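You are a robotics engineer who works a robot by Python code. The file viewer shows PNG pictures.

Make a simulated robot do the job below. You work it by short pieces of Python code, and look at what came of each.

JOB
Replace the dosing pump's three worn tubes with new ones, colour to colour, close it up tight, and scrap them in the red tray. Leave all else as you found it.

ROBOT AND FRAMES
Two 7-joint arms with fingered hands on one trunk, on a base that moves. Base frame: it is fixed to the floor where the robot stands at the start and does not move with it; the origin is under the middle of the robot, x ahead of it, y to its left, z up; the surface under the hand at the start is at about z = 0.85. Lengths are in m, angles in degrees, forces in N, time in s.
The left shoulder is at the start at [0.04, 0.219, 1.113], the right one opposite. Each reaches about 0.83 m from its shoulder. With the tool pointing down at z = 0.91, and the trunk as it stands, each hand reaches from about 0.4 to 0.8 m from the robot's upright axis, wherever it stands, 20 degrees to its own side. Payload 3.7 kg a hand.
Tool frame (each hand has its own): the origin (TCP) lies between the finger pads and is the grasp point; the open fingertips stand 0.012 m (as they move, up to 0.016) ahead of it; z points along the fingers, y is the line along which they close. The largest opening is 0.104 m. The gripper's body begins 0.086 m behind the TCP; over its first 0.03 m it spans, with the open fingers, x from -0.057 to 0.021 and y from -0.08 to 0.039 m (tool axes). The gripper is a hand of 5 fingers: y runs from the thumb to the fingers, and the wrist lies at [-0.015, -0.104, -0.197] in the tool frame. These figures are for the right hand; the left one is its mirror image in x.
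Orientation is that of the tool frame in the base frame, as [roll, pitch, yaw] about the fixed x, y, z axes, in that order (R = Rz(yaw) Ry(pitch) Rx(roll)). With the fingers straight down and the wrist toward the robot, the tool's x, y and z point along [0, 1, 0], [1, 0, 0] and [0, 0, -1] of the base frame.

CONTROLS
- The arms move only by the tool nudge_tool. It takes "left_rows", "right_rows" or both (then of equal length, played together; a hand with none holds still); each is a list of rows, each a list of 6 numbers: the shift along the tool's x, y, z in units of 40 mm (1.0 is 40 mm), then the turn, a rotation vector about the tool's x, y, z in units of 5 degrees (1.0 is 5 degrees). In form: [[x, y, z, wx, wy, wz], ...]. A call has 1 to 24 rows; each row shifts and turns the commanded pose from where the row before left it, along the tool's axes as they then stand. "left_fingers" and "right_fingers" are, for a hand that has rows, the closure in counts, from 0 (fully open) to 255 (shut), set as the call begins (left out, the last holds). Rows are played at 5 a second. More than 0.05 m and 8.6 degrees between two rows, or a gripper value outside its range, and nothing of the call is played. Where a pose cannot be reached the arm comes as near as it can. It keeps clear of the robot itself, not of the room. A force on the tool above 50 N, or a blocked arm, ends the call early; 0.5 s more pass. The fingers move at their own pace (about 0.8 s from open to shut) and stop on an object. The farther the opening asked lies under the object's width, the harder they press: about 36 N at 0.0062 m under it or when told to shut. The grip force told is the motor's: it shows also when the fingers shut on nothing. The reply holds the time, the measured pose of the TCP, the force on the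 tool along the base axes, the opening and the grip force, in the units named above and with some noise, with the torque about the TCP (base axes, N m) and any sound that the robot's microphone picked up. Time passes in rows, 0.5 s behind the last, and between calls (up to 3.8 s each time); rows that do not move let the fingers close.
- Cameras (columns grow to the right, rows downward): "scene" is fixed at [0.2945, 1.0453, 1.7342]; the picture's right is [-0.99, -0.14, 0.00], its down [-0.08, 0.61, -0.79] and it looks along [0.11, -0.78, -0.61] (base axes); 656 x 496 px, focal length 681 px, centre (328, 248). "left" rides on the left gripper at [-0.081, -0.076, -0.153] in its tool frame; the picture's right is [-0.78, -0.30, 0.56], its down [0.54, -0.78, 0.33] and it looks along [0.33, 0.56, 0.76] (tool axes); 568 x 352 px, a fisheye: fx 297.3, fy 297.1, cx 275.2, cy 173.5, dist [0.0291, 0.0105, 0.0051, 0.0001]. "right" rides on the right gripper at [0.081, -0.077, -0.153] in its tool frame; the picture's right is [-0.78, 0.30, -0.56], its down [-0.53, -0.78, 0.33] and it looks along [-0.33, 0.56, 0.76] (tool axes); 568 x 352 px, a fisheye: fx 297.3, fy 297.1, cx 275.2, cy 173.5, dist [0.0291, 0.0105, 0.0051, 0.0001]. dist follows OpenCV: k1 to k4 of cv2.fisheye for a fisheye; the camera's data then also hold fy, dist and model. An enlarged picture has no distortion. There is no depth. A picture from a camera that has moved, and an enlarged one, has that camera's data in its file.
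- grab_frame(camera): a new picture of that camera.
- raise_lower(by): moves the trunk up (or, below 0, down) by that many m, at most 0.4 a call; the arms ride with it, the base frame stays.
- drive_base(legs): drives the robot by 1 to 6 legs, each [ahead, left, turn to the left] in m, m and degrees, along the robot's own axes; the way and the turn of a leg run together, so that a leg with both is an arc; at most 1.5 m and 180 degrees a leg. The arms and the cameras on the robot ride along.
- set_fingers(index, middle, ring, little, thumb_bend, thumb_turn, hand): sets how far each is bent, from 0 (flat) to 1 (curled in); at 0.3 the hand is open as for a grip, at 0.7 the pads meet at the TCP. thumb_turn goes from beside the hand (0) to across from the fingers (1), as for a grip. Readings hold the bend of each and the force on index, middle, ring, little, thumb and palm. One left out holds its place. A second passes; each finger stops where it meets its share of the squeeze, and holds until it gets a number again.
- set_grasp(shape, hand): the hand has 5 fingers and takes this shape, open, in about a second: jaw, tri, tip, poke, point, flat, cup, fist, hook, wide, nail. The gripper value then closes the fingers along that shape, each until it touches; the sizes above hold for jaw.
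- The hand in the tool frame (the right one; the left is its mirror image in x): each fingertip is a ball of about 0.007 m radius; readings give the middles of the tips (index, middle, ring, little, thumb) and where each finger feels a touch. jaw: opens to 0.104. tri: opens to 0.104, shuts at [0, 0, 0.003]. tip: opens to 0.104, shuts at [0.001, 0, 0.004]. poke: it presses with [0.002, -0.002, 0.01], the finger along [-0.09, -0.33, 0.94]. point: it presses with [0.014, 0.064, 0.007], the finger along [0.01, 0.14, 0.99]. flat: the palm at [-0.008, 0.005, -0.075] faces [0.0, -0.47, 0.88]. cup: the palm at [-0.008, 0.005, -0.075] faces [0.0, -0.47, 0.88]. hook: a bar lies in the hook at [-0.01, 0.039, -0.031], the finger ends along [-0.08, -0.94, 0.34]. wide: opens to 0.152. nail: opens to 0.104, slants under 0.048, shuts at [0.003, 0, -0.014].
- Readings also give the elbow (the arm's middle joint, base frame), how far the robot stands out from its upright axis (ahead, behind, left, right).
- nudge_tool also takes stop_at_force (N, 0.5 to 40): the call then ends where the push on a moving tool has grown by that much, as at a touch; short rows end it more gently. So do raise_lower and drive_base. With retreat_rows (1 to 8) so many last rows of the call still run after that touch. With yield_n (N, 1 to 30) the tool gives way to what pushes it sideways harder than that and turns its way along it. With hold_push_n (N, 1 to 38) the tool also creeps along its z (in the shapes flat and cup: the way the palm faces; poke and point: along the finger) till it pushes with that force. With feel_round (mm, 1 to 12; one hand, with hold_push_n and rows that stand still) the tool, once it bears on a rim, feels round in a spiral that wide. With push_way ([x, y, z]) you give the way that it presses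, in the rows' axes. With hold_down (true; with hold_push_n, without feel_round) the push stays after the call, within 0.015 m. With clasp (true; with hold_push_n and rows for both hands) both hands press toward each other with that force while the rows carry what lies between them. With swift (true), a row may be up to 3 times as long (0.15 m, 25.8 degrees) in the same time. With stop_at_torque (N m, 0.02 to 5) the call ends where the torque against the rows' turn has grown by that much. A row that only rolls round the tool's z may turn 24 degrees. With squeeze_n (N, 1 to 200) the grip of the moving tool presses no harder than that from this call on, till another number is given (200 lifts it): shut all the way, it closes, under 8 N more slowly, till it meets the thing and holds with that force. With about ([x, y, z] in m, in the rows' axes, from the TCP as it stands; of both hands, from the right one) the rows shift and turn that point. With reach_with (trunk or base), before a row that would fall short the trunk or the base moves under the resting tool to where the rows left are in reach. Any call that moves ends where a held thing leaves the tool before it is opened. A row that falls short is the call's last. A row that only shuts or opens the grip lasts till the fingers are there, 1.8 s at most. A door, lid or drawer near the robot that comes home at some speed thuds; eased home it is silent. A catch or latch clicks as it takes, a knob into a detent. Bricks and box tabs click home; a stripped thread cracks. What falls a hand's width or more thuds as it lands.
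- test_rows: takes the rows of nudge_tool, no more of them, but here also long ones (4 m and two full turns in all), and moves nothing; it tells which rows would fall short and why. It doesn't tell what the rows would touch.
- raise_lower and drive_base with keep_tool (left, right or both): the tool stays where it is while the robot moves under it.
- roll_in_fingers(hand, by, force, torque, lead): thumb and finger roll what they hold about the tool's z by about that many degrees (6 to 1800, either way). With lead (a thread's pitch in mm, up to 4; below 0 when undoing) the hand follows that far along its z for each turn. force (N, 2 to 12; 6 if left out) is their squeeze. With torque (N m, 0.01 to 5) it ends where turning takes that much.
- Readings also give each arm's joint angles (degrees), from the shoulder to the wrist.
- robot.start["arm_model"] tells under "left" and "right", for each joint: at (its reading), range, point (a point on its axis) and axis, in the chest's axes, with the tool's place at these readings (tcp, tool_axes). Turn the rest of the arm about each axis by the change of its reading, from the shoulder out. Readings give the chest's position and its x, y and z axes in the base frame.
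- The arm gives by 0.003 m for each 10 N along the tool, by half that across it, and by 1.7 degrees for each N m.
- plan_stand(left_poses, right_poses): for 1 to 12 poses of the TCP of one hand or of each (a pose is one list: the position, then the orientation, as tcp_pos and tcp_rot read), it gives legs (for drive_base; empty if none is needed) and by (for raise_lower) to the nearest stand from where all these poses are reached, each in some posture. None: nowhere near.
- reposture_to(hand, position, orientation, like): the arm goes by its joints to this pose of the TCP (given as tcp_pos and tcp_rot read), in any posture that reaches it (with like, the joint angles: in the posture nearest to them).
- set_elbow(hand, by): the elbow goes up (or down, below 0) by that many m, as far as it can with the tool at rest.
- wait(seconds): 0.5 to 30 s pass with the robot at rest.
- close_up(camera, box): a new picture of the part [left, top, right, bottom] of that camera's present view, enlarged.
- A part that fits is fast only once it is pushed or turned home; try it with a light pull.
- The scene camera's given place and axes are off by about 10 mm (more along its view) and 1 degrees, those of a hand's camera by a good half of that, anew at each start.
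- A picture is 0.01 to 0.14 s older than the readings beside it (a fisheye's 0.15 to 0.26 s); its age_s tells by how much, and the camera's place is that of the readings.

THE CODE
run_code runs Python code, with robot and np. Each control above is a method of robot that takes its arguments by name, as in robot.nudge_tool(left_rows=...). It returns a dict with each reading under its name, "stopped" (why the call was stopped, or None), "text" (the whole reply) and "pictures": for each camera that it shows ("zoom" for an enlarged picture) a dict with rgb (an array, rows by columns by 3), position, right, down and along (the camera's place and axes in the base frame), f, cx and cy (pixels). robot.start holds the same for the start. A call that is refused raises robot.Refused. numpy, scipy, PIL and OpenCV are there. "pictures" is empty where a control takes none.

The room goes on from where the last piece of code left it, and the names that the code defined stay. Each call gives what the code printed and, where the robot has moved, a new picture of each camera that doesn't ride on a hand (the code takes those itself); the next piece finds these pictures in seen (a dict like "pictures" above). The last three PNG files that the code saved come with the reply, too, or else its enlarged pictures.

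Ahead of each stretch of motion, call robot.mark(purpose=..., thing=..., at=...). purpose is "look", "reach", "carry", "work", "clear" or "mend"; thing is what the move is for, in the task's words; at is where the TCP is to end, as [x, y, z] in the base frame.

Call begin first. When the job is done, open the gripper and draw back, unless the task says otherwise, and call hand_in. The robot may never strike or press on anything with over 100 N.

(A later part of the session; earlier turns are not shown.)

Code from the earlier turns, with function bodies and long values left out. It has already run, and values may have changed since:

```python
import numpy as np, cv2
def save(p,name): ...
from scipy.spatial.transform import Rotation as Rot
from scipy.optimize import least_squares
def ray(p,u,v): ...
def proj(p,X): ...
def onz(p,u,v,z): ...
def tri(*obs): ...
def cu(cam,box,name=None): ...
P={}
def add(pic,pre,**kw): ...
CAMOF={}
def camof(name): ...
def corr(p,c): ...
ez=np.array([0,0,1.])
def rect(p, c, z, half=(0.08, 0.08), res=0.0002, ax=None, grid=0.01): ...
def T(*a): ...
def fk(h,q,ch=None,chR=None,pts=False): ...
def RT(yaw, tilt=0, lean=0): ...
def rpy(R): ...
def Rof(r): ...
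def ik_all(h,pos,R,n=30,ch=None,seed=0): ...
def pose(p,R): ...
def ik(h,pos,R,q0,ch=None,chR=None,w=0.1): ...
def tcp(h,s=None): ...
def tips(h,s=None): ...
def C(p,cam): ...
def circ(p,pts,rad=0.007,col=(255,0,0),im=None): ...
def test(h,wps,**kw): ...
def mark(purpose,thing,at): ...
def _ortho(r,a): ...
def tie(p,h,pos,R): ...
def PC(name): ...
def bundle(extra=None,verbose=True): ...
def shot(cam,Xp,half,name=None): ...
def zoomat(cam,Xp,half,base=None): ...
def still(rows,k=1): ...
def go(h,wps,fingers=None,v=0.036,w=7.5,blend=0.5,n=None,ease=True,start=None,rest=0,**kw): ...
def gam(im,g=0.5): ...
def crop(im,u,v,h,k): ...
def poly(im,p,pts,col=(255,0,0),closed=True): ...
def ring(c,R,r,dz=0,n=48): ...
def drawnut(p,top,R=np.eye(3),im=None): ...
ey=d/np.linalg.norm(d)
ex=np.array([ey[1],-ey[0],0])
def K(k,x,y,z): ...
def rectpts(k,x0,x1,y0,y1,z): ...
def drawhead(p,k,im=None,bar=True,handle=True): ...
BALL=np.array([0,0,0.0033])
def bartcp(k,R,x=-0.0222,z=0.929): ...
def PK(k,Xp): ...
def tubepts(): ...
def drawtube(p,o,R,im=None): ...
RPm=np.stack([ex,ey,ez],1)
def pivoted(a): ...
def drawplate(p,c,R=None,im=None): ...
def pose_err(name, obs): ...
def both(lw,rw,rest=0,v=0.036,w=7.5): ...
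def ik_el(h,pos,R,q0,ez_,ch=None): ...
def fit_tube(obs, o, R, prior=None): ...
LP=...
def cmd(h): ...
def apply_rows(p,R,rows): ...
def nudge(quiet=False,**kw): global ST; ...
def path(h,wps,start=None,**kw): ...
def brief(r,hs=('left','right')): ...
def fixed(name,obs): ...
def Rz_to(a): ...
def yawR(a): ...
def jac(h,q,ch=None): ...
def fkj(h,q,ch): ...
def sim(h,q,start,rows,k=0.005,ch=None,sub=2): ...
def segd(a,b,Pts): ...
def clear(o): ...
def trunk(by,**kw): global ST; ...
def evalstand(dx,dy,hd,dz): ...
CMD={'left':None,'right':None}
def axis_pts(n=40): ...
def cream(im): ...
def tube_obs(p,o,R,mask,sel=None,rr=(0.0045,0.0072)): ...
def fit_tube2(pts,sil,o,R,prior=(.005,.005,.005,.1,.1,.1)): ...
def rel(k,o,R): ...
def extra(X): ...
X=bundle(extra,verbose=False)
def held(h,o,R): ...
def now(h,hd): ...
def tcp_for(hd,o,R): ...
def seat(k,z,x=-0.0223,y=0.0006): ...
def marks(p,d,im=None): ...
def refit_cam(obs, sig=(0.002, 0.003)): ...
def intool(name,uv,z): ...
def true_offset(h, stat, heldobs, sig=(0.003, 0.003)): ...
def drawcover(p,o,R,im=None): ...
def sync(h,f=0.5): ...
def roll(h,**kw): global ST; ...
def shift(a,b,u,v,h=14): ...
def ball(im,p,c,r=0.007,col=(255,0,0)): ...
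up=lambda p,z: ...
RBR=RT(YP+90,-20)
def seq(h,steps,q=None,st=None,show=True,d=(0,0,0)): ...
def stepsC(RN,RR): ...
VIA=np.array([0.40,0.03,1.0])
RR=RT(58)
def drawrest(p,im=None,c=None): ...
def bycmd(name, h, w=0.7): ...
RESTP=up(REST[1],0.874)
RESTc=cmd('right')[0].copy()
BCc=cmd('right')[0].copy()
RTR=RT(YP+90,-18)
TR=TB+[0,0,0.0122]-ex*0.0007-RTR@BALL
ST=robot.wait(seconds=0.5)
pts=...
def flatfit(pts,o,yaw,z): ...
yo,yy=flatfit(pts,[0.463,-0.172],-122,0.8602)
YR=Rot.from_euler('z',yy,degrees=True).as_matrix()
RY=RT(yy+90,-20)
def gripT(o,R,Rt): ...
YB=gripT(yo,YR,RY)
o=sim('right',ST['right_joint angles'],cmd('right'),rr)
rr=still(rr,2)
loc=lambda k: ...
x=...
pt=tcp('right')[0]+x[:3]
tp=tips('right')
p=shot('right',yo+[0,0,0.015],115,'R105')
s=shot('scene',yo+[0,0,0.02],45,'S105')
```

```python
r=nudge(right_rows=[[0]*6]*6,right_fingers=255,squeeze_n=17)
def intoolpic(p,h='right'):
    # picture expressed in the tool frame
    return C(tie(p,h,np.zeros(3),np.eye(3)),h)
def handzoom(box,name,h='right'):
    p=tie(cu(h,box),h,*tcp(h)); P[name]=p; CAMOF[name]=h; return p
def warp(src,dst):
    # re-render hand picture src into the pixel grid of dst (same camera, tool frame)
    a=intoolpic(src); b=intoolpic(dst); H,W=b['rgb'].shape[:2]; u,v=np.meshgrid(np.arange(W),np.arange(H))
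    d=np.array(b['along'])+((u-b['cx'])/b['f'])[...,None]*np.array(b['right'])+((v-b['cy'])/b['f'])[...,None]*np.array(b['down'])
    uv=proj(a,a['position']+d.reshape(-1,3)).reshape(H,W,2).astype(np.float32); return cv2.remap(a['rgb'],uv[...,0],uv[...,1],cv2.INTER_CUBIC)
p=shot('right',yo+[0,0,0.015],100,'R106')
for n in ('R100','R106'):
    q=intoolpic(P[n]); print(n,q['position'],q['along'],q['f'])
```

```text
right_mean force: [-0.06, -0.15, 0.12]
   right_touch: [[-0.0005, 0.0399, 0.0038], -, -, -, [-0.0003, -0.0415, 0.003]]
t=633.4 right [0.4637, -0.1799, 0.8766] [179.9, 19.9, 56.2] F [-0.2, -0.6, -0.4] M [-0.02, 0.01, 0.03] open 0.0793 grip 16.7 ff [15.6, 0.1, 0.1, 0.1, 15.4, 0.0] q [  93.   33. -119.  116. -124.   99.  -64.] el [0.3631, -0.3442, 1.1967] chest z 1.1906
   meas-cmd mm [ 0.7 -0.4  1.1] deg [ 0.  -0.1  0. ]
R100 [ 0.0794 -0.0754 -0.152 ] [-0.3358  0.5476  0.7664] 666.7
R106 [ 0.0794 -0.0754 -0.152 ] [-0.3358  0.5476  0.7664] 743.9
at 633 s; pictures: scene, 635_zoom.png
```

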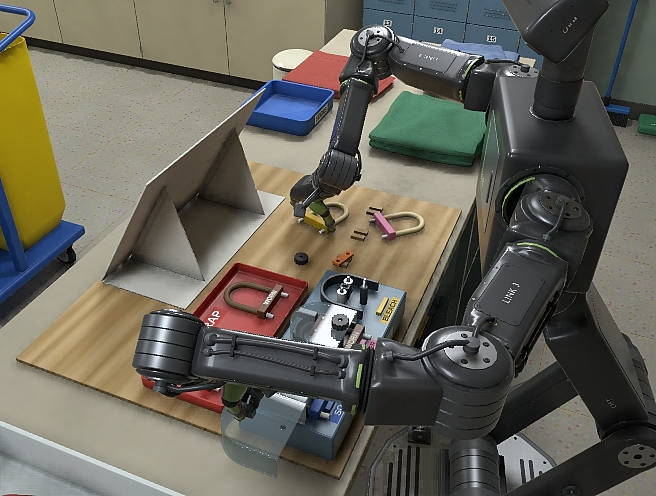

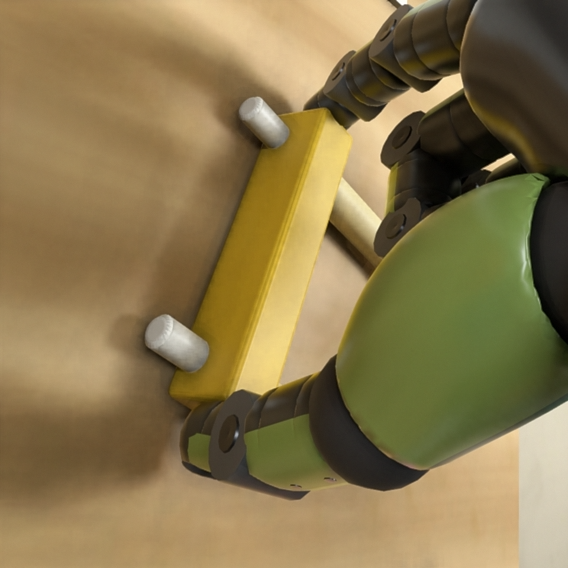

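```python
mark('carry','new yellow tube into the bleach head',BCc)
wps=[(up(YB,0.925),RY),(np.array([0.44,-0.08,0.985]),RT(5,-18)),(np.array([0.375,0.06,1.01]),RT(55,-18)),(up(BCc,1.01),RBR),(BCc+[0,0,0.04],RBR)]
rr=path('right',wps,w=7.5,blend=0.45)
o=sim('right',ST['right_joint angles'],cmd('right'),rr); print(len(rr),np.round(o[-1][0]),max(x[2] for x in o),max(x[0][3] for x in o),max(x[0][5] for x in o))
assert max(x[2] for x in o)<0.001
r=nudge(right_rows=still(rr,2))
p=shot('right',K('c',-0.0,0,0.955),110,'R107'); s=shot('scene',K('c',0.02,0.0,0.955),48,'S107')
w=warp(P['R101'],P['R107'])
save(np.hstack([gam(w,0.7),gam(p['rgb'],0.7)]),'a.png')
save(np.hstack([P['S101']['rgb'],s['rgb']]),'b.png')
save((0.5*gam(w,0.6)+0.5*gam(p['rgb'],0.6)).astype(np.uint8),'c.png')
```

```text
19 [ 104.    3. -105.  138. -134.   70. -113.] 4.2217987711169164e-11 138.73393795401387 101.59094284987701
   right_mean force: [-0.04, -0.38, -0.39]
   right_touch: [[-0.001, 0.0413, 0.0046], -, -, -, [0.0004, -0.0412, 0.0021]]
t=637.7 right [0.3097, 0.1296, 0.9759] [180.0, 19.8, 165.1] F [-0.2, -0.9, 0.3] M [-0.01, 0.01, 0.01] open 0.0811 grip 17.1 ff [14.7, 0.1, 0.1, 0.1, 14.7, 0.0] q [ 104.    3. -105.  136. -135.   69. -115.] el [0.3952, -0.1844, 1.2644] chest z 1.1946
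   meas-cmd mm [0.7 1.5 2.1] deg [0.1 0.2 0. ]
at 638 s; pictures: scene, a.png, b.png, c.png
```

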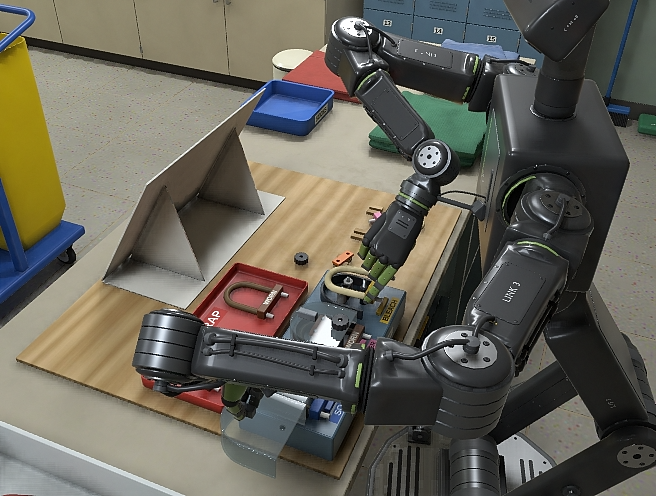

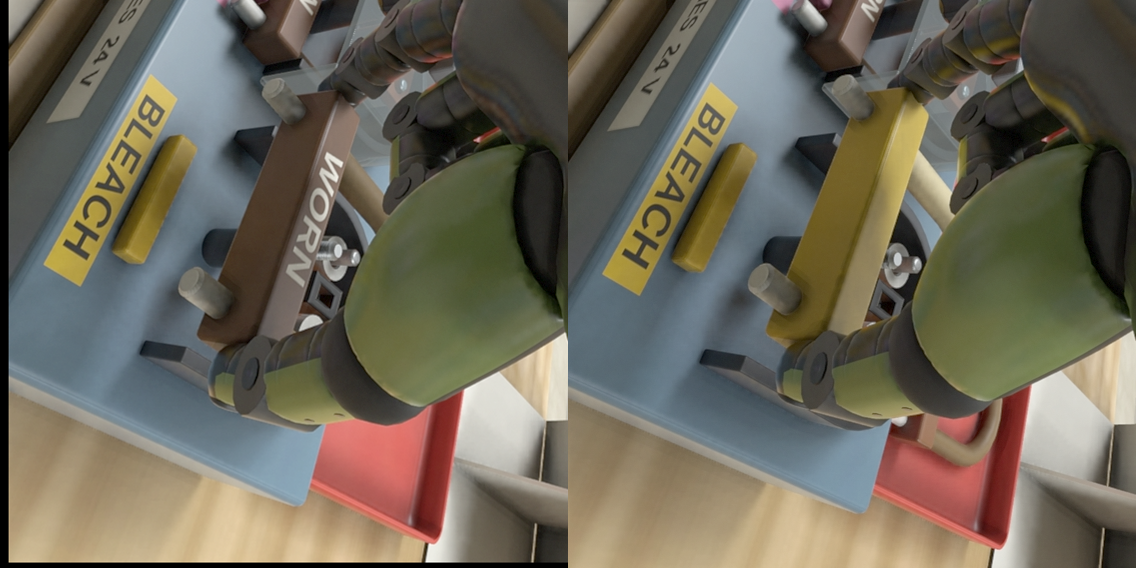

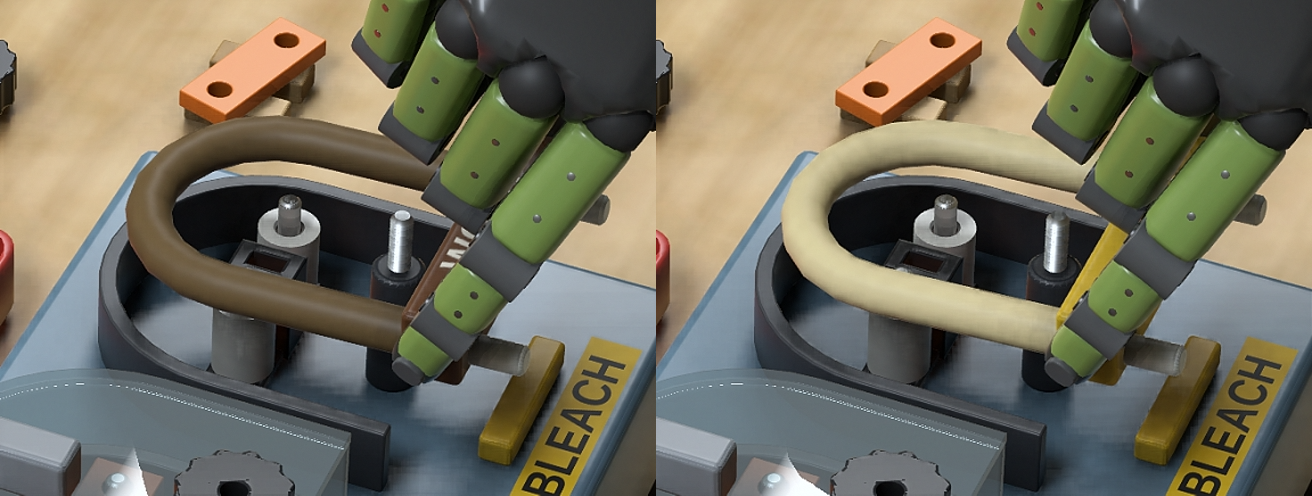

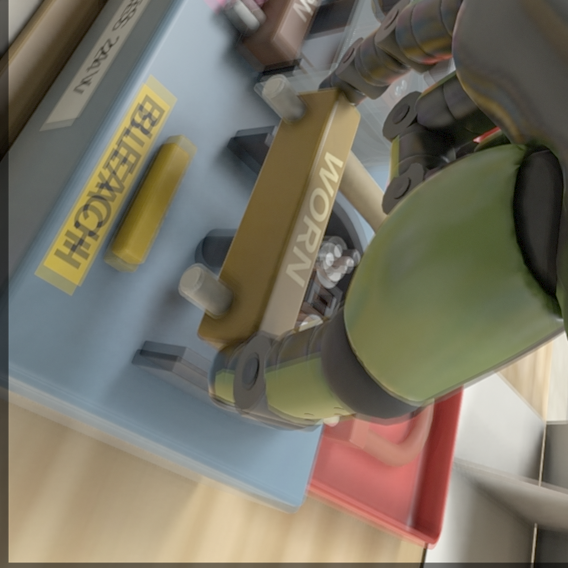

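```python
def handdelta(ref,cur,feats,sref=None,scur=None,sfeats=(),h='right',sig=(0.004,0.002),hw=14):
    """true motion of the hand between pictures ref and cur. feats: world points (static); sfeats: (u,v) in scene zoom on the hand"""
    w=dict(P[cur]); w['rgb']=warp(P[ref],P[cur]); pc=C(tie(P[cur],h,*P[ref]['tcp']),h); p0,R0_=P[ref]['tcp']; ob=[]
    for Xp in feats:
        u,v=np.round(proj(pc,Xp)[0]).astype(int)
        if not (hw+15<u<568-hw-15 and hw+15<v<568-hw-15): continue
        d,m=shift(w,P[cur],u,v,hw); print((u,v),np.round(d,1),m,end=' | ')
        if m>0.7: ob.append((Xp,d))
    print(); so=[]
    for u,v in sfeats:
        d,m=shift(P[sref],P[scur],u,v,16); print('scene',(u,v),np.round(d,1),m,end=' | ')
        if m>0.7: so.append(d)
    print()
    def f(x):
        q=C(tie(P[cur],h,p0+x[:3],Rot.from_rotvec(x[3:]).as_matrix()@R0_),h); res=[]
        for Xp,d in ob: res+=list((proj(q,Xp)[0]-proj(pc,Xp)[0]-d)/0.5)
        for d in so: s=PC(scur); res+=list((proj(s,p0+x[:3]+[0,0,0.02])[0]-proj(s,p0+[0,0,0.02])[0]-d)/0.7)
        return np.r_[res,x[:3]/sig[0],x[3:]/sig[1]]
    s=least_squares(f,np.zeros(6),x_scale=0.001,loss='soft_l1'); print('moved (pump axes, mm)',np.round(RPm.T@s.x[:3]*1000,2),'deg',np.round(np.degrees(RPm.T@s.x[3:]),2),'rms',round(float(np.sqrt(np.mean(s.fun[:-6]**2))),2)); return s.x
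def FE(k): return [K(k,-0.049,0.028,0.9187),K(k,-0.049,0.0,0.9187),K(k,-0.049,-0.028,0.9187),K(k,-0.035,0.02,0.927),K(k,-0.035,-0.02,0.927),K(k,-0.013,-0.04,0.919),K(k,-0.013,0.04,0.919),K(k,0.0364,0.0158,0.9525),X['box_FR']]
x=handdelta('R101','R107',FE('c'),'S101','S107',[(536,217),(571,176),(468,305),(485,158),(420,95)])
w=dict(P['R107']); w['rgb']=warp(P['R101'],P['R107'])
print('in hand',[shift(w,P['R107'],u,v,14) for u,v in ((192,281),(275,89),(205,335),(335,98),(252,372),(375,60))])
print('scene tube',[shift(P['S101'],P['S107'],u,v,12) for u,v in ((520,358),(600,208))])
```

```text
(np.int64(157), np.int64(104)) [-7.8  8.2] 0.99 | (np.int64(120), np.int64(175)) [-8.3  8.7] 0.98 | (np.int64(76), np.int64(258)) [-9.   9.2] 0.99 | (np.int64(192), np.int64(145)) [-7.9  8.2] 0.89 | (np.int64(140), np.int64(256)) [-8.4  9. ] 0.85 | (np.int64(144), np.int64(348)) [-8.1  8.8] 0.99 | (np.int64(236), np.int64(136)) [-6.5  6.9] 1.0 | (np.int64(359), np.int64(258)) [-6.3  7. ] 0.94 | (np.int64(307), np.int64(508)) [-4.3  5.2] 0.91 | 
scene (536, 217) [-1.6 -2.2] 0.95 | scene (571, 176) [-1.8 -2.1] 0.96 | scene (468, 305) [-1.4 -2.3] 0.94 | scene (485, 158) [-1.5 -1. ] 0.94 | scene (420, 95) [-1.7 -1.5] 0.95 | 
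moved (pump axes, mm) [-0.33  2.69  2.7 ] deg [-0.05  0.23 -0.14] rms 0.7
in hand [(array([ 1.4123, -3.5566], dtype=float32), 0.88), (array([ 1.395 , -2.0171], dtype=float32), 0.55), (array([ 1.3166, -4.5829], dtype=float32), 0.93), (array([ 1.3927, -1.4705], dtype=float32), 0.9), (array([ 0.0702, -5.0058], dtype=float32), 0.98), (array([-6.6161, -1.9663], dtype=float32), 0.7)]
scene tube [(array([-9.6664,  2.1024], dtype=float32), 0.83), (array([0.8364, 0.3934], dtype=float32), 0.95)]
at 638 s; pictures: none, as the robot has not moved
```

```python
c0=cmd('right')[0]
barc=c0+RBR@BALL-ez*0.006       # middle of the bar's lower half
dR=Rot.from_rotvec(ey*np.radians(-2.0)+ez*np.radians(0.14)).as_matrix()
RBY=dR@RBR
c1=barc+dR@(c0-barc)+ex*0.0009-ey*0.0034-ez*0.0027      # equals the worn tube's pose at +40 mm
r=go('right',[(c1-ez*0.002,RBY),(c1-ez*0.011,RBY)],n=4,blend=0.1,rest=2)
p=shot('right',K('c',-0.0,0,0.955),110,'R108'); s=shot('scene',K('c',0.02,0.0,0.955),48,'S108')
x=handdelta('R101','R108',FE('c'),hw=14) if False else None
o=seat('c',0.9185+0.029,x=-0.0220,y=0.0003)
save(drawhead(p,'c',handle=False,bar=False,im=drawtube(p,o,RPm)),'a.png'); save(drawtube(s,o,RPm),'b.png')
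save(drawtube(PC('S101'),seat('c',0.9185+0.040,x=-0.0220,y=0.0003),RPm),'c.png')
```

```text
right_mean force: [0.21, -0.46, -0.68]
   right_touch: [[-0.0006, 0.0403, 0.004], -, -, -, [-0.0017, -0.0421, 0.0037]]
t=639.0 right [0.3086, 0.1239, 0.9614] [179.5, 21.9, 165.1] F [0.8, 0.7, -0.4] M [0.01, 0.02, 0.0] open 0.0794 grip 16.8 ff [15.3, 0.0, 0.0, 0.1, 15.4, 0.0] q [ 102.    2. -108.  137. -140.   72. -113.] el [0.3962, -0.1775, 1.2533] chest z 1.1946
   meas-cmd mm [-0.  -0.7  1.3] deg [ 0.5 -0.   0.1]
at 639 s; pictures: scene, a.png, b.png, c.png
```

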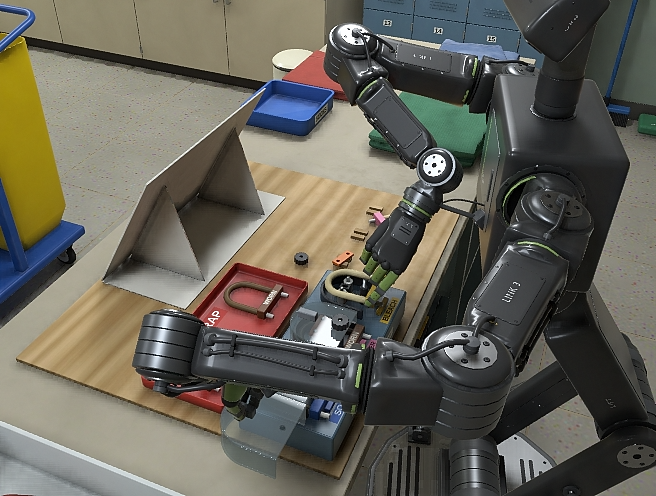

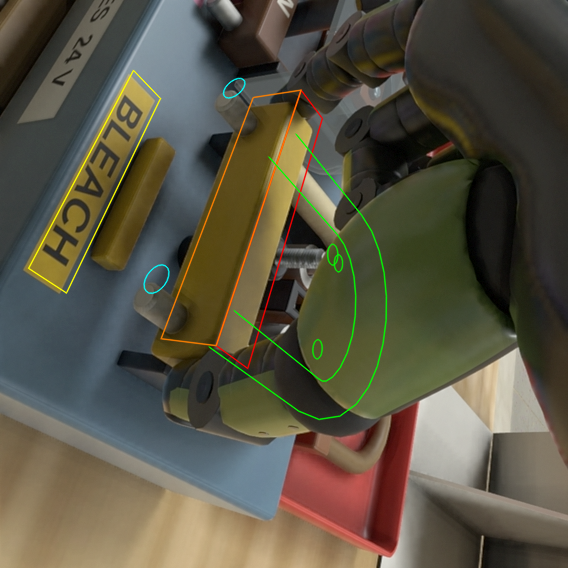

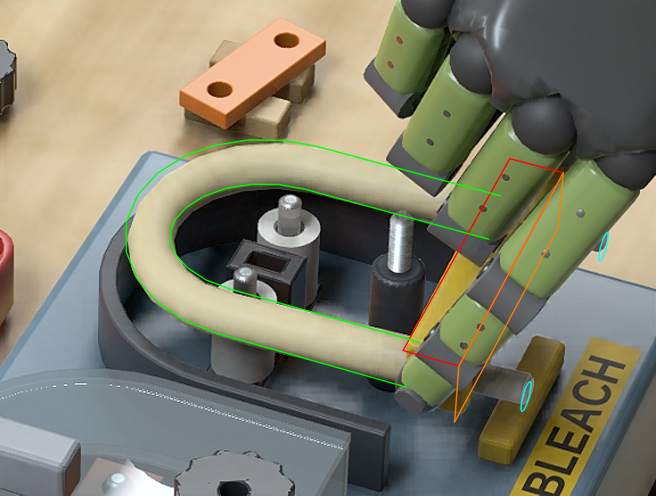

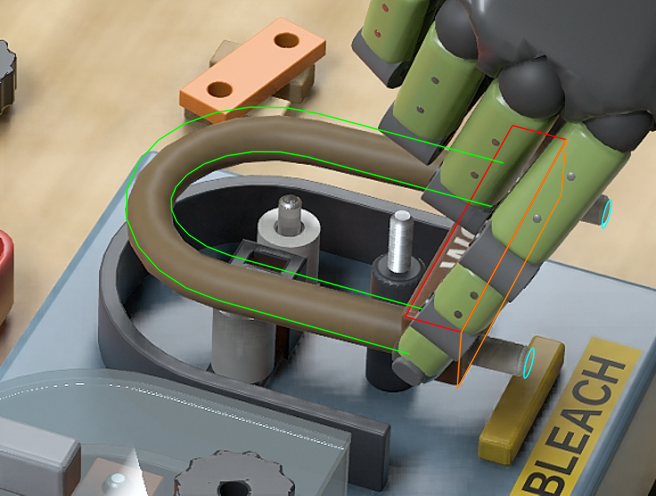

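```python
LOC={k[2:]:PK('a',v)/1000 for k,v in X.items() if k.startswith('a_')}
for k,v in LOC.items(): print(k,np.round(v*1000,1),end='; ')
print()
print({k:PK('c',v).tolist() for k,v in X.items() if k.startswith('c_') or k.startswith('box')})
def big(p,box,k=2,g=0.6):
    im=gam(p['rgb'],g)[box[1]:box[3],box[0]:box[2]]; im=cv2.resize(im,None,fx=k,fy=k,interpolation=cv2.INTER_CUBIC)
    for u in range((box[0]+19)//20*20,box[2],20):
        cv2.putText(im,str(u),(int((u-box[0]+0.5)*k)-10,10),0,0.35,(255,255,0),1)
        for v in range((box[1]+19)//20*20,box[3],20): cv2.drawMarker(im,(int((u-box[0]+0.5)*k),int((v-box[1]+0.5)*k)),(0,255,0),cv2.MARKER_CROSS,3,1)
    for v in range((box[1]+19)//20*20,box[3],20): cv2.putText(im,str(v),(0,int((v-box[1]+0.5)*k)+4),0,0.35,(255,255,0),1)
    return im
save(big(P['R108'],(10,50,350,400),3),'a.png'); save(big(P['R100'],(80,70,370,440),3),'b.png')
```

```text
knob [  0.    0.  976.4]; pinR [ 36.3 -15.7 951.9]; pinL [ 36.4  15.8 952. ]; hFR [ 71.8  -4.8 972. ]; hFL [ 71.8   5.  972.6]; hNR [ 40.8  -5.3 972.6]; hNL [ 40.8   5.  972.6]; bFR [-14.7 -40.3 937. ]; bNR [-28.9 -40.  937.1]; bFL [-14.7  41.1 936.7]; bNL [-29.2  41.3 937.2]; lNR [-56.5 -33.8 919.2]; lNL [-56.2  35.5 919.1]; stud [ -0.1   0.7 973.1]; wRi [-13.3 -37.8 939.3]; wRo [-12.9 -42.  939. ]; wRib [-13.5 -37.6 920.1]; lFR [-42.  -34.2 918.5]; kkFR [-32.2 -19.8 927.2]; kkNR [-39.6 -20.4 927.2]; wLi [-12.7  39.4 938.8]; wLo [-12.7  43.9 938.7]; wLob [-13.6  44.  920.4]; lFL [-42.8  35.4 919. ]; kkNL [-39.7  22.2 927.5]; kkFL [-31.1  22.  927. ]; 
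{'c_knob': [0.0, 0.0, 976.9], 'c_pinR': [35.9, -15.9, 952.0], 'c_bFR': [-15.0, -41.9, 936.8], 'c_bNR': [-29.2, -40.7, 937.3], 'c_bFL': [-14.5, 39.4, 937.0], 'c_bNL': [-29.2, 39.8, 937.0], 'c_lNR': [-56.4, -34.6, 918.9], 'c_lNL': [-56.2, 34.8, 919.0], 'c_pinL': [36.1, 15.5, 951.8], 'box_NL': [-61.0, 290.0, 918.0], 'box_FL': [94.4, 290.1, 917.2], 'box_NR': [-60.0, -61.2, 918.2], 'box_FR': [93.0, -61.4, 918.3]}
at 639 s; pictures: a.png, b.png
```

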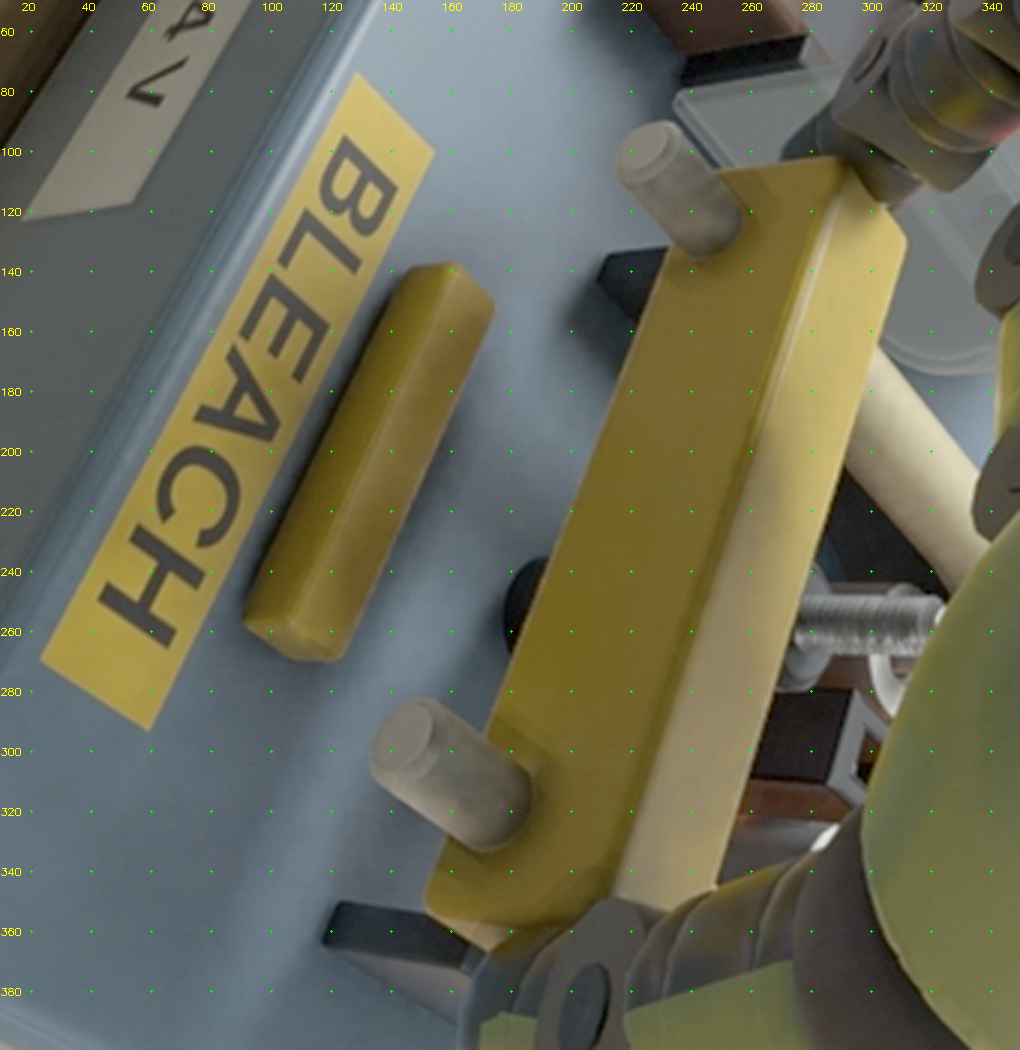

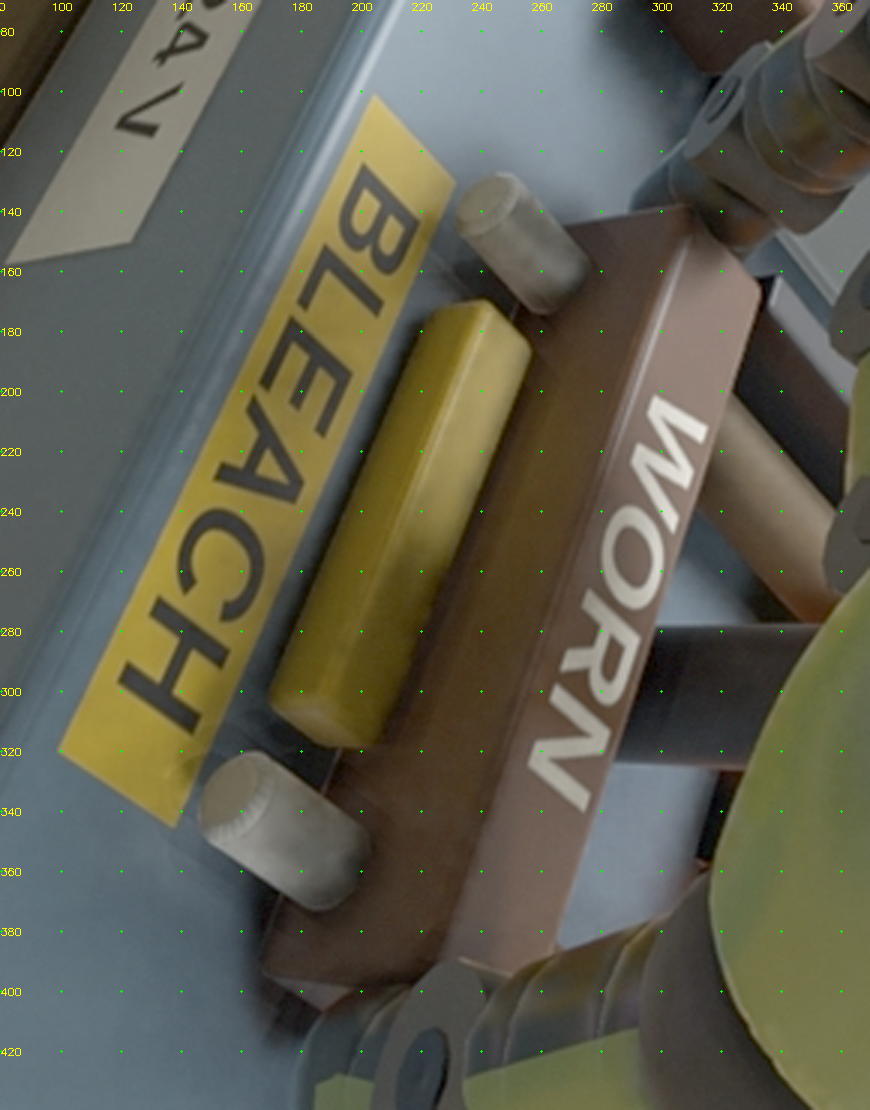

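```python
def LB(k): return dict(NL=K(k,-0.0563,0.0348,0.9188),FL=K(k,-0.0423,0.0348,0.9188),NR=K(k,-0.0563,-0.0348,0.9188),FR=K(k,-0.0423,-0.0348,0.9188))
L_=LB('c')
st100=[('R100',L_['NL'],204.5,101),('R100',L_['FL'],231.5,131),('R100',L_['NR'],99,319.5),('R100',L_['FR'],138,345)]
st108=[('R108',L_['NL'],128.5,73.5),('R108',L_['FL'],154.5,100.5),('R108',L_['NR'],23,269.5),('R108',L_['FR'],59,293)]
def posefix(name,stat,h='right',sig=(0.002,0.003)):
    p0,R0_=P[name]['tcp']
    def cam(x): return C(tie(P[name],h,p0+x[:3],Rot.from_rotvec(x[3:]).as_matrix()@R0_),h)
    def f(x):
        q=cam(x); return np.r_[np.concatenate([(proj(q,Xp)[0]-[u,v])/1.0 for _,Xp,u,v in stat]),x[:3]/sig[0],x[3:]/sig[1]]
    s=least_squares(f,np.zeros(6),x_scale=0.001); print(name,'true-read',np.round(RPm.T@s.x[:3]*1000,1),np.round(np.degrees(RPm.T@s.x[3:]),2),'res',np.round(s.fun[:-6],1),'true TCP',PK('c',p0+s.x[:3]))
    return cam(s.x),p0+s.x[:3]
q100,t100=posefix('R100',st100); q108,t108=posefix('R108',st108)
pt100=[(q100,LP['tL'],241.5,137.5),(q100,LP['tR'],158.5,334.5),(q100,LP['NL'],310,138),(q100,LP['FL'],334,164),(q100,LP['nr'],166.5,393.5)]
pt108=[(q108,LP['tL'],225,101),(q108,LP['tR'],145,297),(q108,LP['NL'],291,102),(q108,LP['FL'],312,129),(q108,LP['nr'],150,352)]
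o1,R1=fit_tube2(pt100,[],seat('c',0.9185),RPm,prior=(.005,.005,.0005,.005,.005,.05)); print('worn seated',rel('c',o1,R1),'tcp-bar',np.round(RPm.T@(t100-o1)*1000,1))
s=PC('S108')
o2,R2=fit_tube2(pt108+[(s,LP['tR'],528,390)][:0],[(s,cream(s['rgb']),None)],seat('c',0.9455),RPm); print('yellow',rel('c',o2,R2),'tcp-bar',np.round(RPm.T@(t108-o2)*1000,1))
save(drawtube(q108,o2,R2),'a.png'); save(drawtube(s,o2,R2),'b.png'); save(drawtube(q100,o1,R1),'c.png')
```

```text
R100 true-read [-1.6  0.2  2.9] [-0.04  0.01  0.11] res [-0.6 -0.3  0.  -0.7  0.3  0.2  0.3  0.5] true TCP [-23.7  -0.9 937. ]
R108 true-read [-0.4  0.8  2. ] [-0.03  0.    0.08] res [-0.4 -0.3 -0.1 -0.3 -0.1  0.1  0.6  0.4] true TCP [-23.7  -3.  963.4]
n sil [] radius [] rms 0.65
worn seated (array([-21.1,  -0.6, 919.1]), array([ 0.2, -0.3,  0.3])) tcp-bar [-2.6 -0.3 17.9]
n sil [34] radius [np.float64(5.4)] rms 0.8
yellow (array([-21.9,  -2.8, 946.5]), array([-0.8,  1.5,  0.3])) tcp-bar [-1.8 -0.2 16.8]
at 639 s; pictures: a.png, b.png, c.png
```

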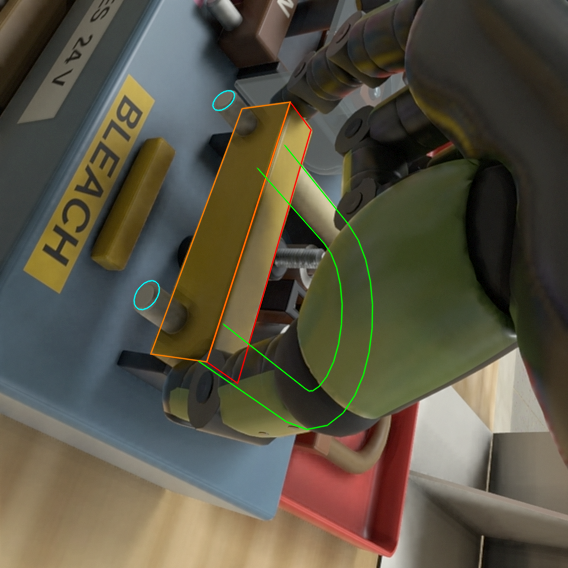

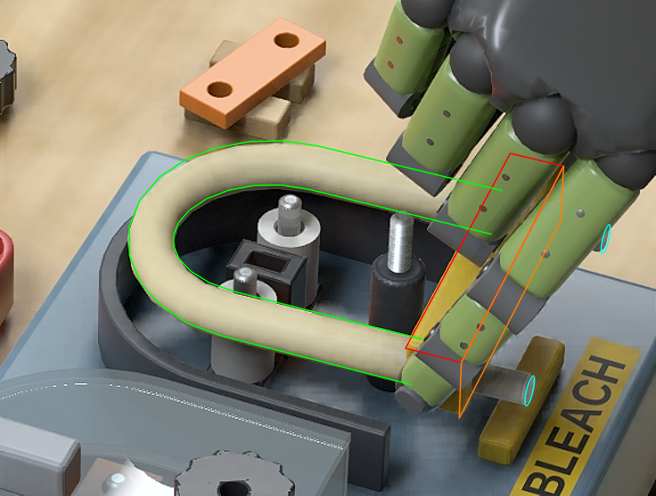

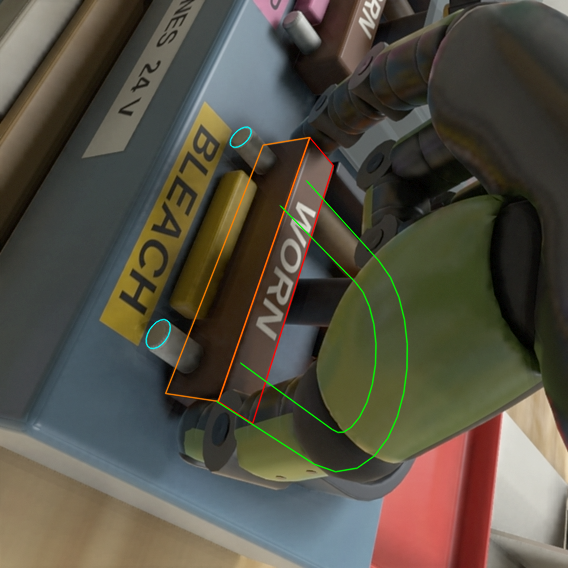

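```python
c0=cmd('right')[0]; barc=c0+RBY@BALL-ez*0.006
dR=Rot.from_rotvec(ey*np.radians(-0.7)).as_matrix(); RBY2=dR@RBY
c1=barc+dR@(c0-barc)+ex*0.0007+ey*0.0019
go('right',[(c1,RBY2)],n=2,ease=False,quiet=True)
mark('work','seat the yellow tube',c1-ez*0.0275)
r=go('right',[(c1-ez*0.031,RBY2)],n=12,ease=False,stop_at_force=1.5)
ST=robot.wait(seconds=0.5); brief(ST,['right']); print(RPm.T@np.array(ST['right_mean force']))
p=shot('right',K('c',-0.02,0,0.935),110,'R109'); s=shot('scene',K('c',0.02,0.0,0.94),48,'S109')
o=seat('c',0.9187,x=-0.0216,y=-0.0004)
save(drawtube(s,o,RPm),'b.png'); save(np.hstack([gam(warp(P['R100'],P['R109']),0.7),gam(p['rgb'],0.7)]),'a.png')
```

```text
STOPPED: stopped in row 12 (right hand): the force on the tool changed by as much as was asked; the commanded pose now lies on the row's line, as far along as the tool got
   right_touch: [[-0.0001, 0.0406, 0.0034], -, -, -, [0.0006, -0.0407, 0.0021]]
t=642.9 right [0.3113, 0.1254, 0.9334] [180.0, 22.8, 165.2] F [-0.3, -0.6, 0.1] M [-0.01, 0.01, -0.02] open 0.0804 grip 17.4 ff [15.6, 0.0, 0.0, 0.0, 15.7, 0.0] q [  99.    0. -112.  135. -146.   72. -111.] el [0.3984, -0.1698, 1.2333] chest z 1.1946
   right_mean force: [-0.79, -0.01, 0.83]
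   right_touch: [[-0.0002, 0.0412, 0.0037], -, -, -, [-0.0002, -0.0415, 0.0018]]
t=643.4 right [0.3114, 0.1253, 0.9335] [180.0, 22.8, 165.2] F [-0.9, 0.4, 0.7] M [-0.02, -0.02, -0.01] open 0.0804 grip 17.3 ff [15.6, 0.0, 0.1, 0.1, 15.7, 0.0] q [  99.    0. -112.  135. -146.   72. -111.] el [0.3984, -0.1698, 1.2333] chest z 1.1946
[-0.7608 -0.2129  0.83  ]
at 643 s; pictures: scene, b.png, a.png
```

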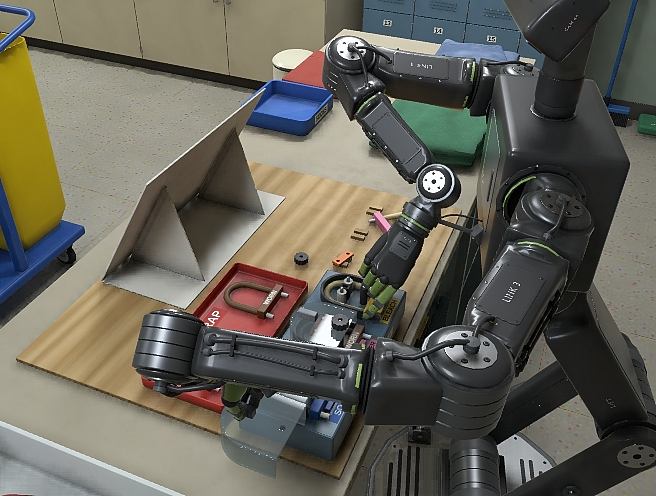

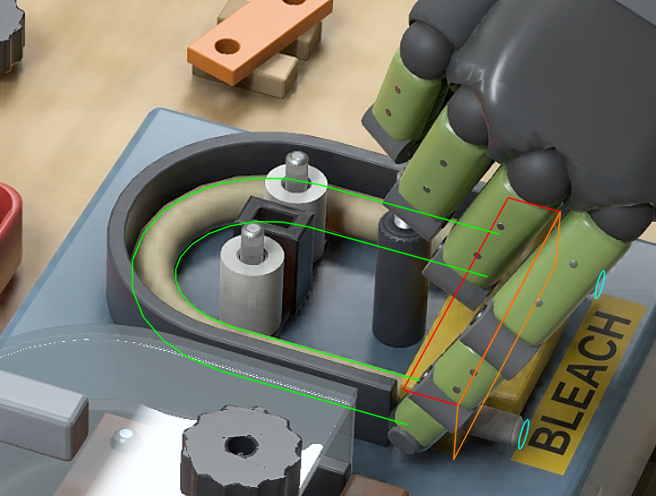

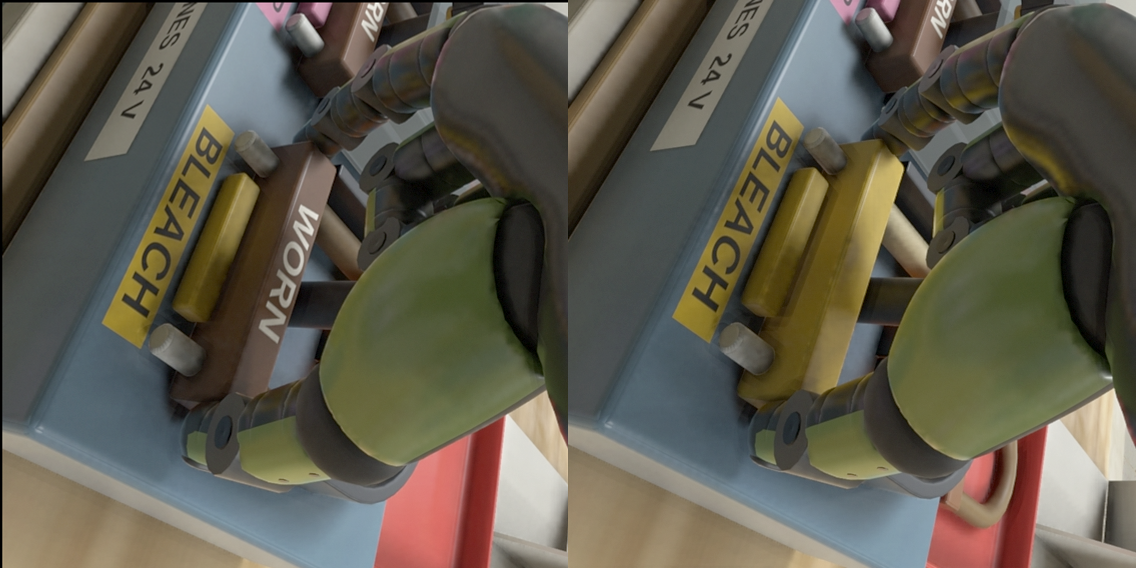

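```python
assert tcp('right')[0][2]<0.936
CMD['right']=(np.r_[c1[:2],0.9328]*0.5+tcp('right')[0]*0.5,RBY2)
c0=cmd('right')[0]
mark('clear','yellow tube',up(c0,0.985))
r=nudge(right_rows=[[0]*6]*2+path('right',[(up(c0,0.985),RBR)],n=4),right_fingers=28,quiet=True)
mark('reach','bleach rotor plate on its rest',RESTc)
rr=path('right',[(up(c0,1.0)+ex*0.02,RT(74,-12)),(VIA,RT(66,-3)),(up(RESTc,0.95),RR),(up(RESTc,0.897),RR)])
o=sim('right',ST['right_joint angles'],cmd('right'),rr); print(len(rr),np.round(o[-1][0]),max(x[2] for x in o),max(x[0][3] for x in o))
r=nudge(right_rows=still(rr,2),right_fingers=116)
RPr=yawR(-32); PLo=up(RESTP,0.8732)
tp=tips('right')
p=shot('right',RESTP,70,'R110'); save(circ(p,[tp[0],tp[4]],col=(0,255,255),im=drawplate(p,PLo,R=RPr)),'a.png')
s=shot('scene',RESTP+[0,0,0.01],35,'S110r'); save(circ(s,[tp[0],tp[4]],col=(0,255,255),im=drawplate(s,PLo,R=RPr)),'b.png')
s=shot('scene',K('c',0.02,0,0.94),45,'S110'); save(np.hstack([P['S96c']['rgb'],s['rgb']]),'c.png')
```

```text
11 [  91.   54. -116.  134. -130.   40. -142.] 3.233954468488036e-10 136.29615949084376
   right_mean force: [-0.1, -0.18, -0.1]
t=648.2 right [0.3873, -0.0596, 0.8958] [179.9, 0.0, 148.1] F [-0.5, -0.5, -0.2] M [0.03, -0.01, 0.01] open 0.0566 grip 0.0 ff [0.1, 0.0, 0.1, 0.0, 0.0, 0.0] q [  91.   54. -115.  134. -130.   40. -142.] el [0.2848, -0.425, 1.1896] chest z 1.1941
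   meas-cmd mm [-0.5 -1.1 -1.2] deg [ 0.1 -0.1  0.1]
at 648 s; pictures: scene, a.png, b.png, c.png
```

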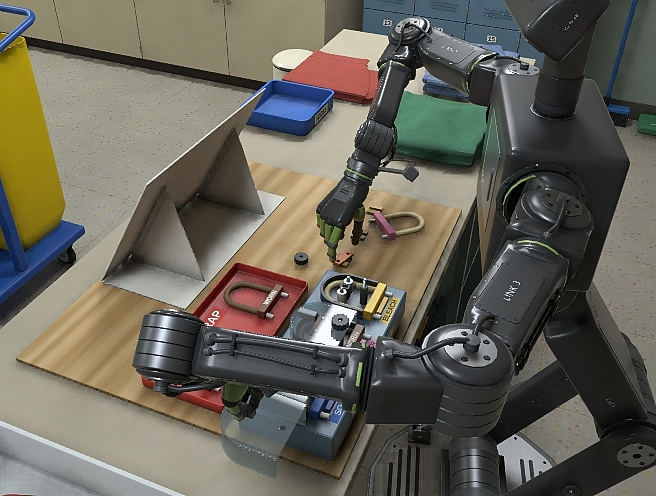

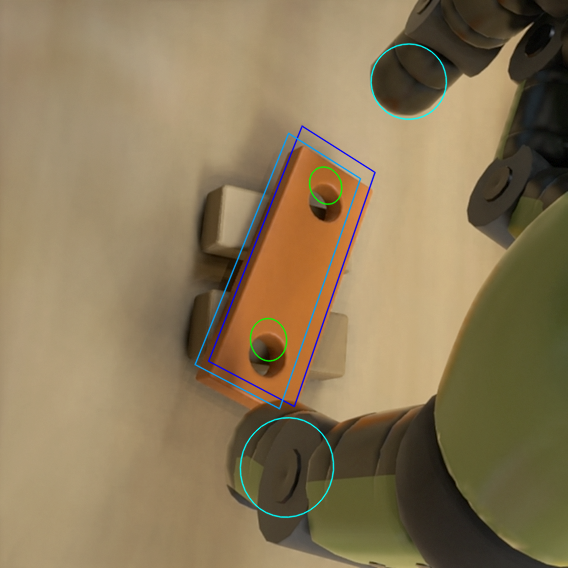

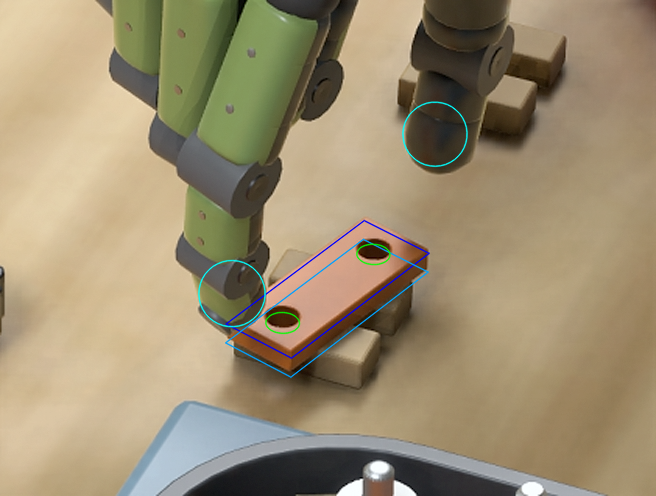

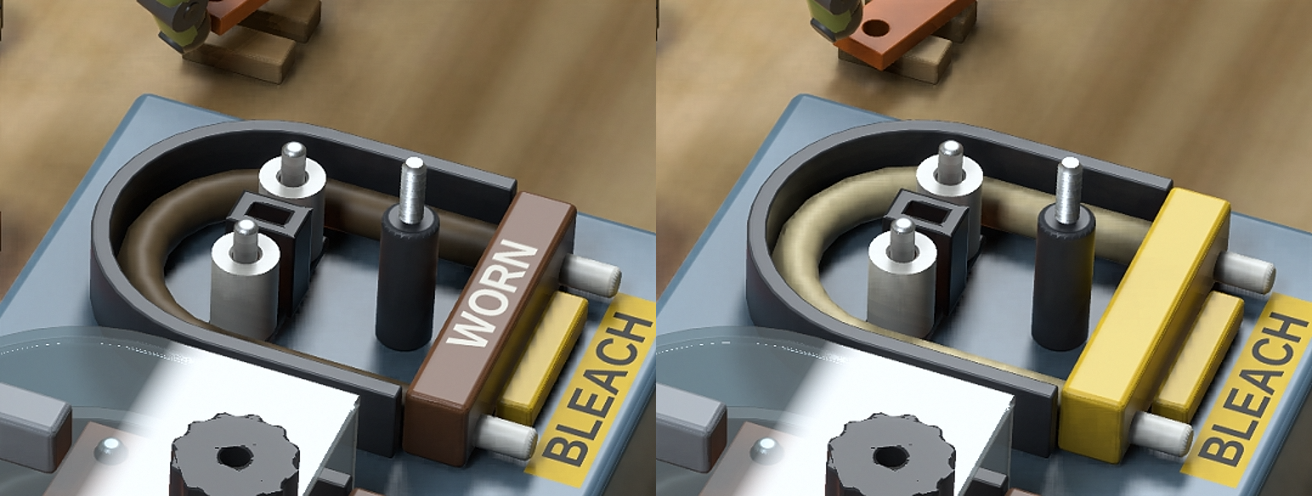

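```python
tp=tips('right'); s=PC('S110r')
hL=onz(s,282,317,0.8732); hR=onz(s,373,249,0.8732); print(hL,hR,np.linalg.norm(hL-hR),np.degrees(np.arctan2(*(hL-hR)[1::-1])))
x=true_offset('right',[('R110',hL,325,204),('R110',hR,267,357)],[(s,tp[4],437,136),(s,tp[0],233,295)],sig=(0.003,0.002))
pt=tcp('right')[0]+x[:3]; print(pt,cmd('right')[0])
CMD['right']=(pt,RR)
G=up((hL+hR)/2,0.8732+0.0007)
r=go('right',[(up(G,0.887),RR),(G,RR)],n=5,rest=2,blend=0.2)
tp=tips('right'); PLo=(hL+hR)/2
p=shot('right',RESTP,70,'R111'); save(circ(p,[tp[0],tp[4]],col=(0,255,255),im=drawplate(p,PLo,R=RPr)),'a.png')
s=shot('scene',RESTP,35,'S111'); save(circ(s,[tp[0],tp[4]],col=(0,255,255),im=drawplate(s,PLo,R=RPr)),'b.png')
save((0.5*gam(warp(P['R97'],P['R111']),0.6)+0.5*gam(p['rgb'],0.6)).astype(np.uint8),'c.png')
```

```text
[ 0.3963 -0.047   0.8732] [ 0.3795 -0.0737  0.8732] 0.03155643708083652 57.75537714187523
true-read (pump axes, mm) [-0.5  1.4  1. ] deg [ 0.   -0.02  0.  ] rms 0.65
[ 0.3871 -0.0581  0.8968] [ 0.3878 -0.0585  0.897 ]
   right_mean force: [-0.57, 0.22, -0.23]
t=649.7 right [0.39, -0.0626, 0.8739] [179.9, 0.0, 148.1] F [0.0, 0.4, 1.0] M [0.02, 0.01, -0.01] open 0.0566 grip 0.0 ff [0.0, 0.1, 0.0, 0.0, 0.0, 0.0] q [  89.   53. -117.  132. -134.   38. -141.] el [0.2893, -0.4248, 1.1795] chest z 1.1928
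   meas-cmd mm [ 2.1 -2.3  0. ] deg [ 0.1 -0.1  0.1]
at 650 s; pictures: scene, a.png, b.png, c.png
```

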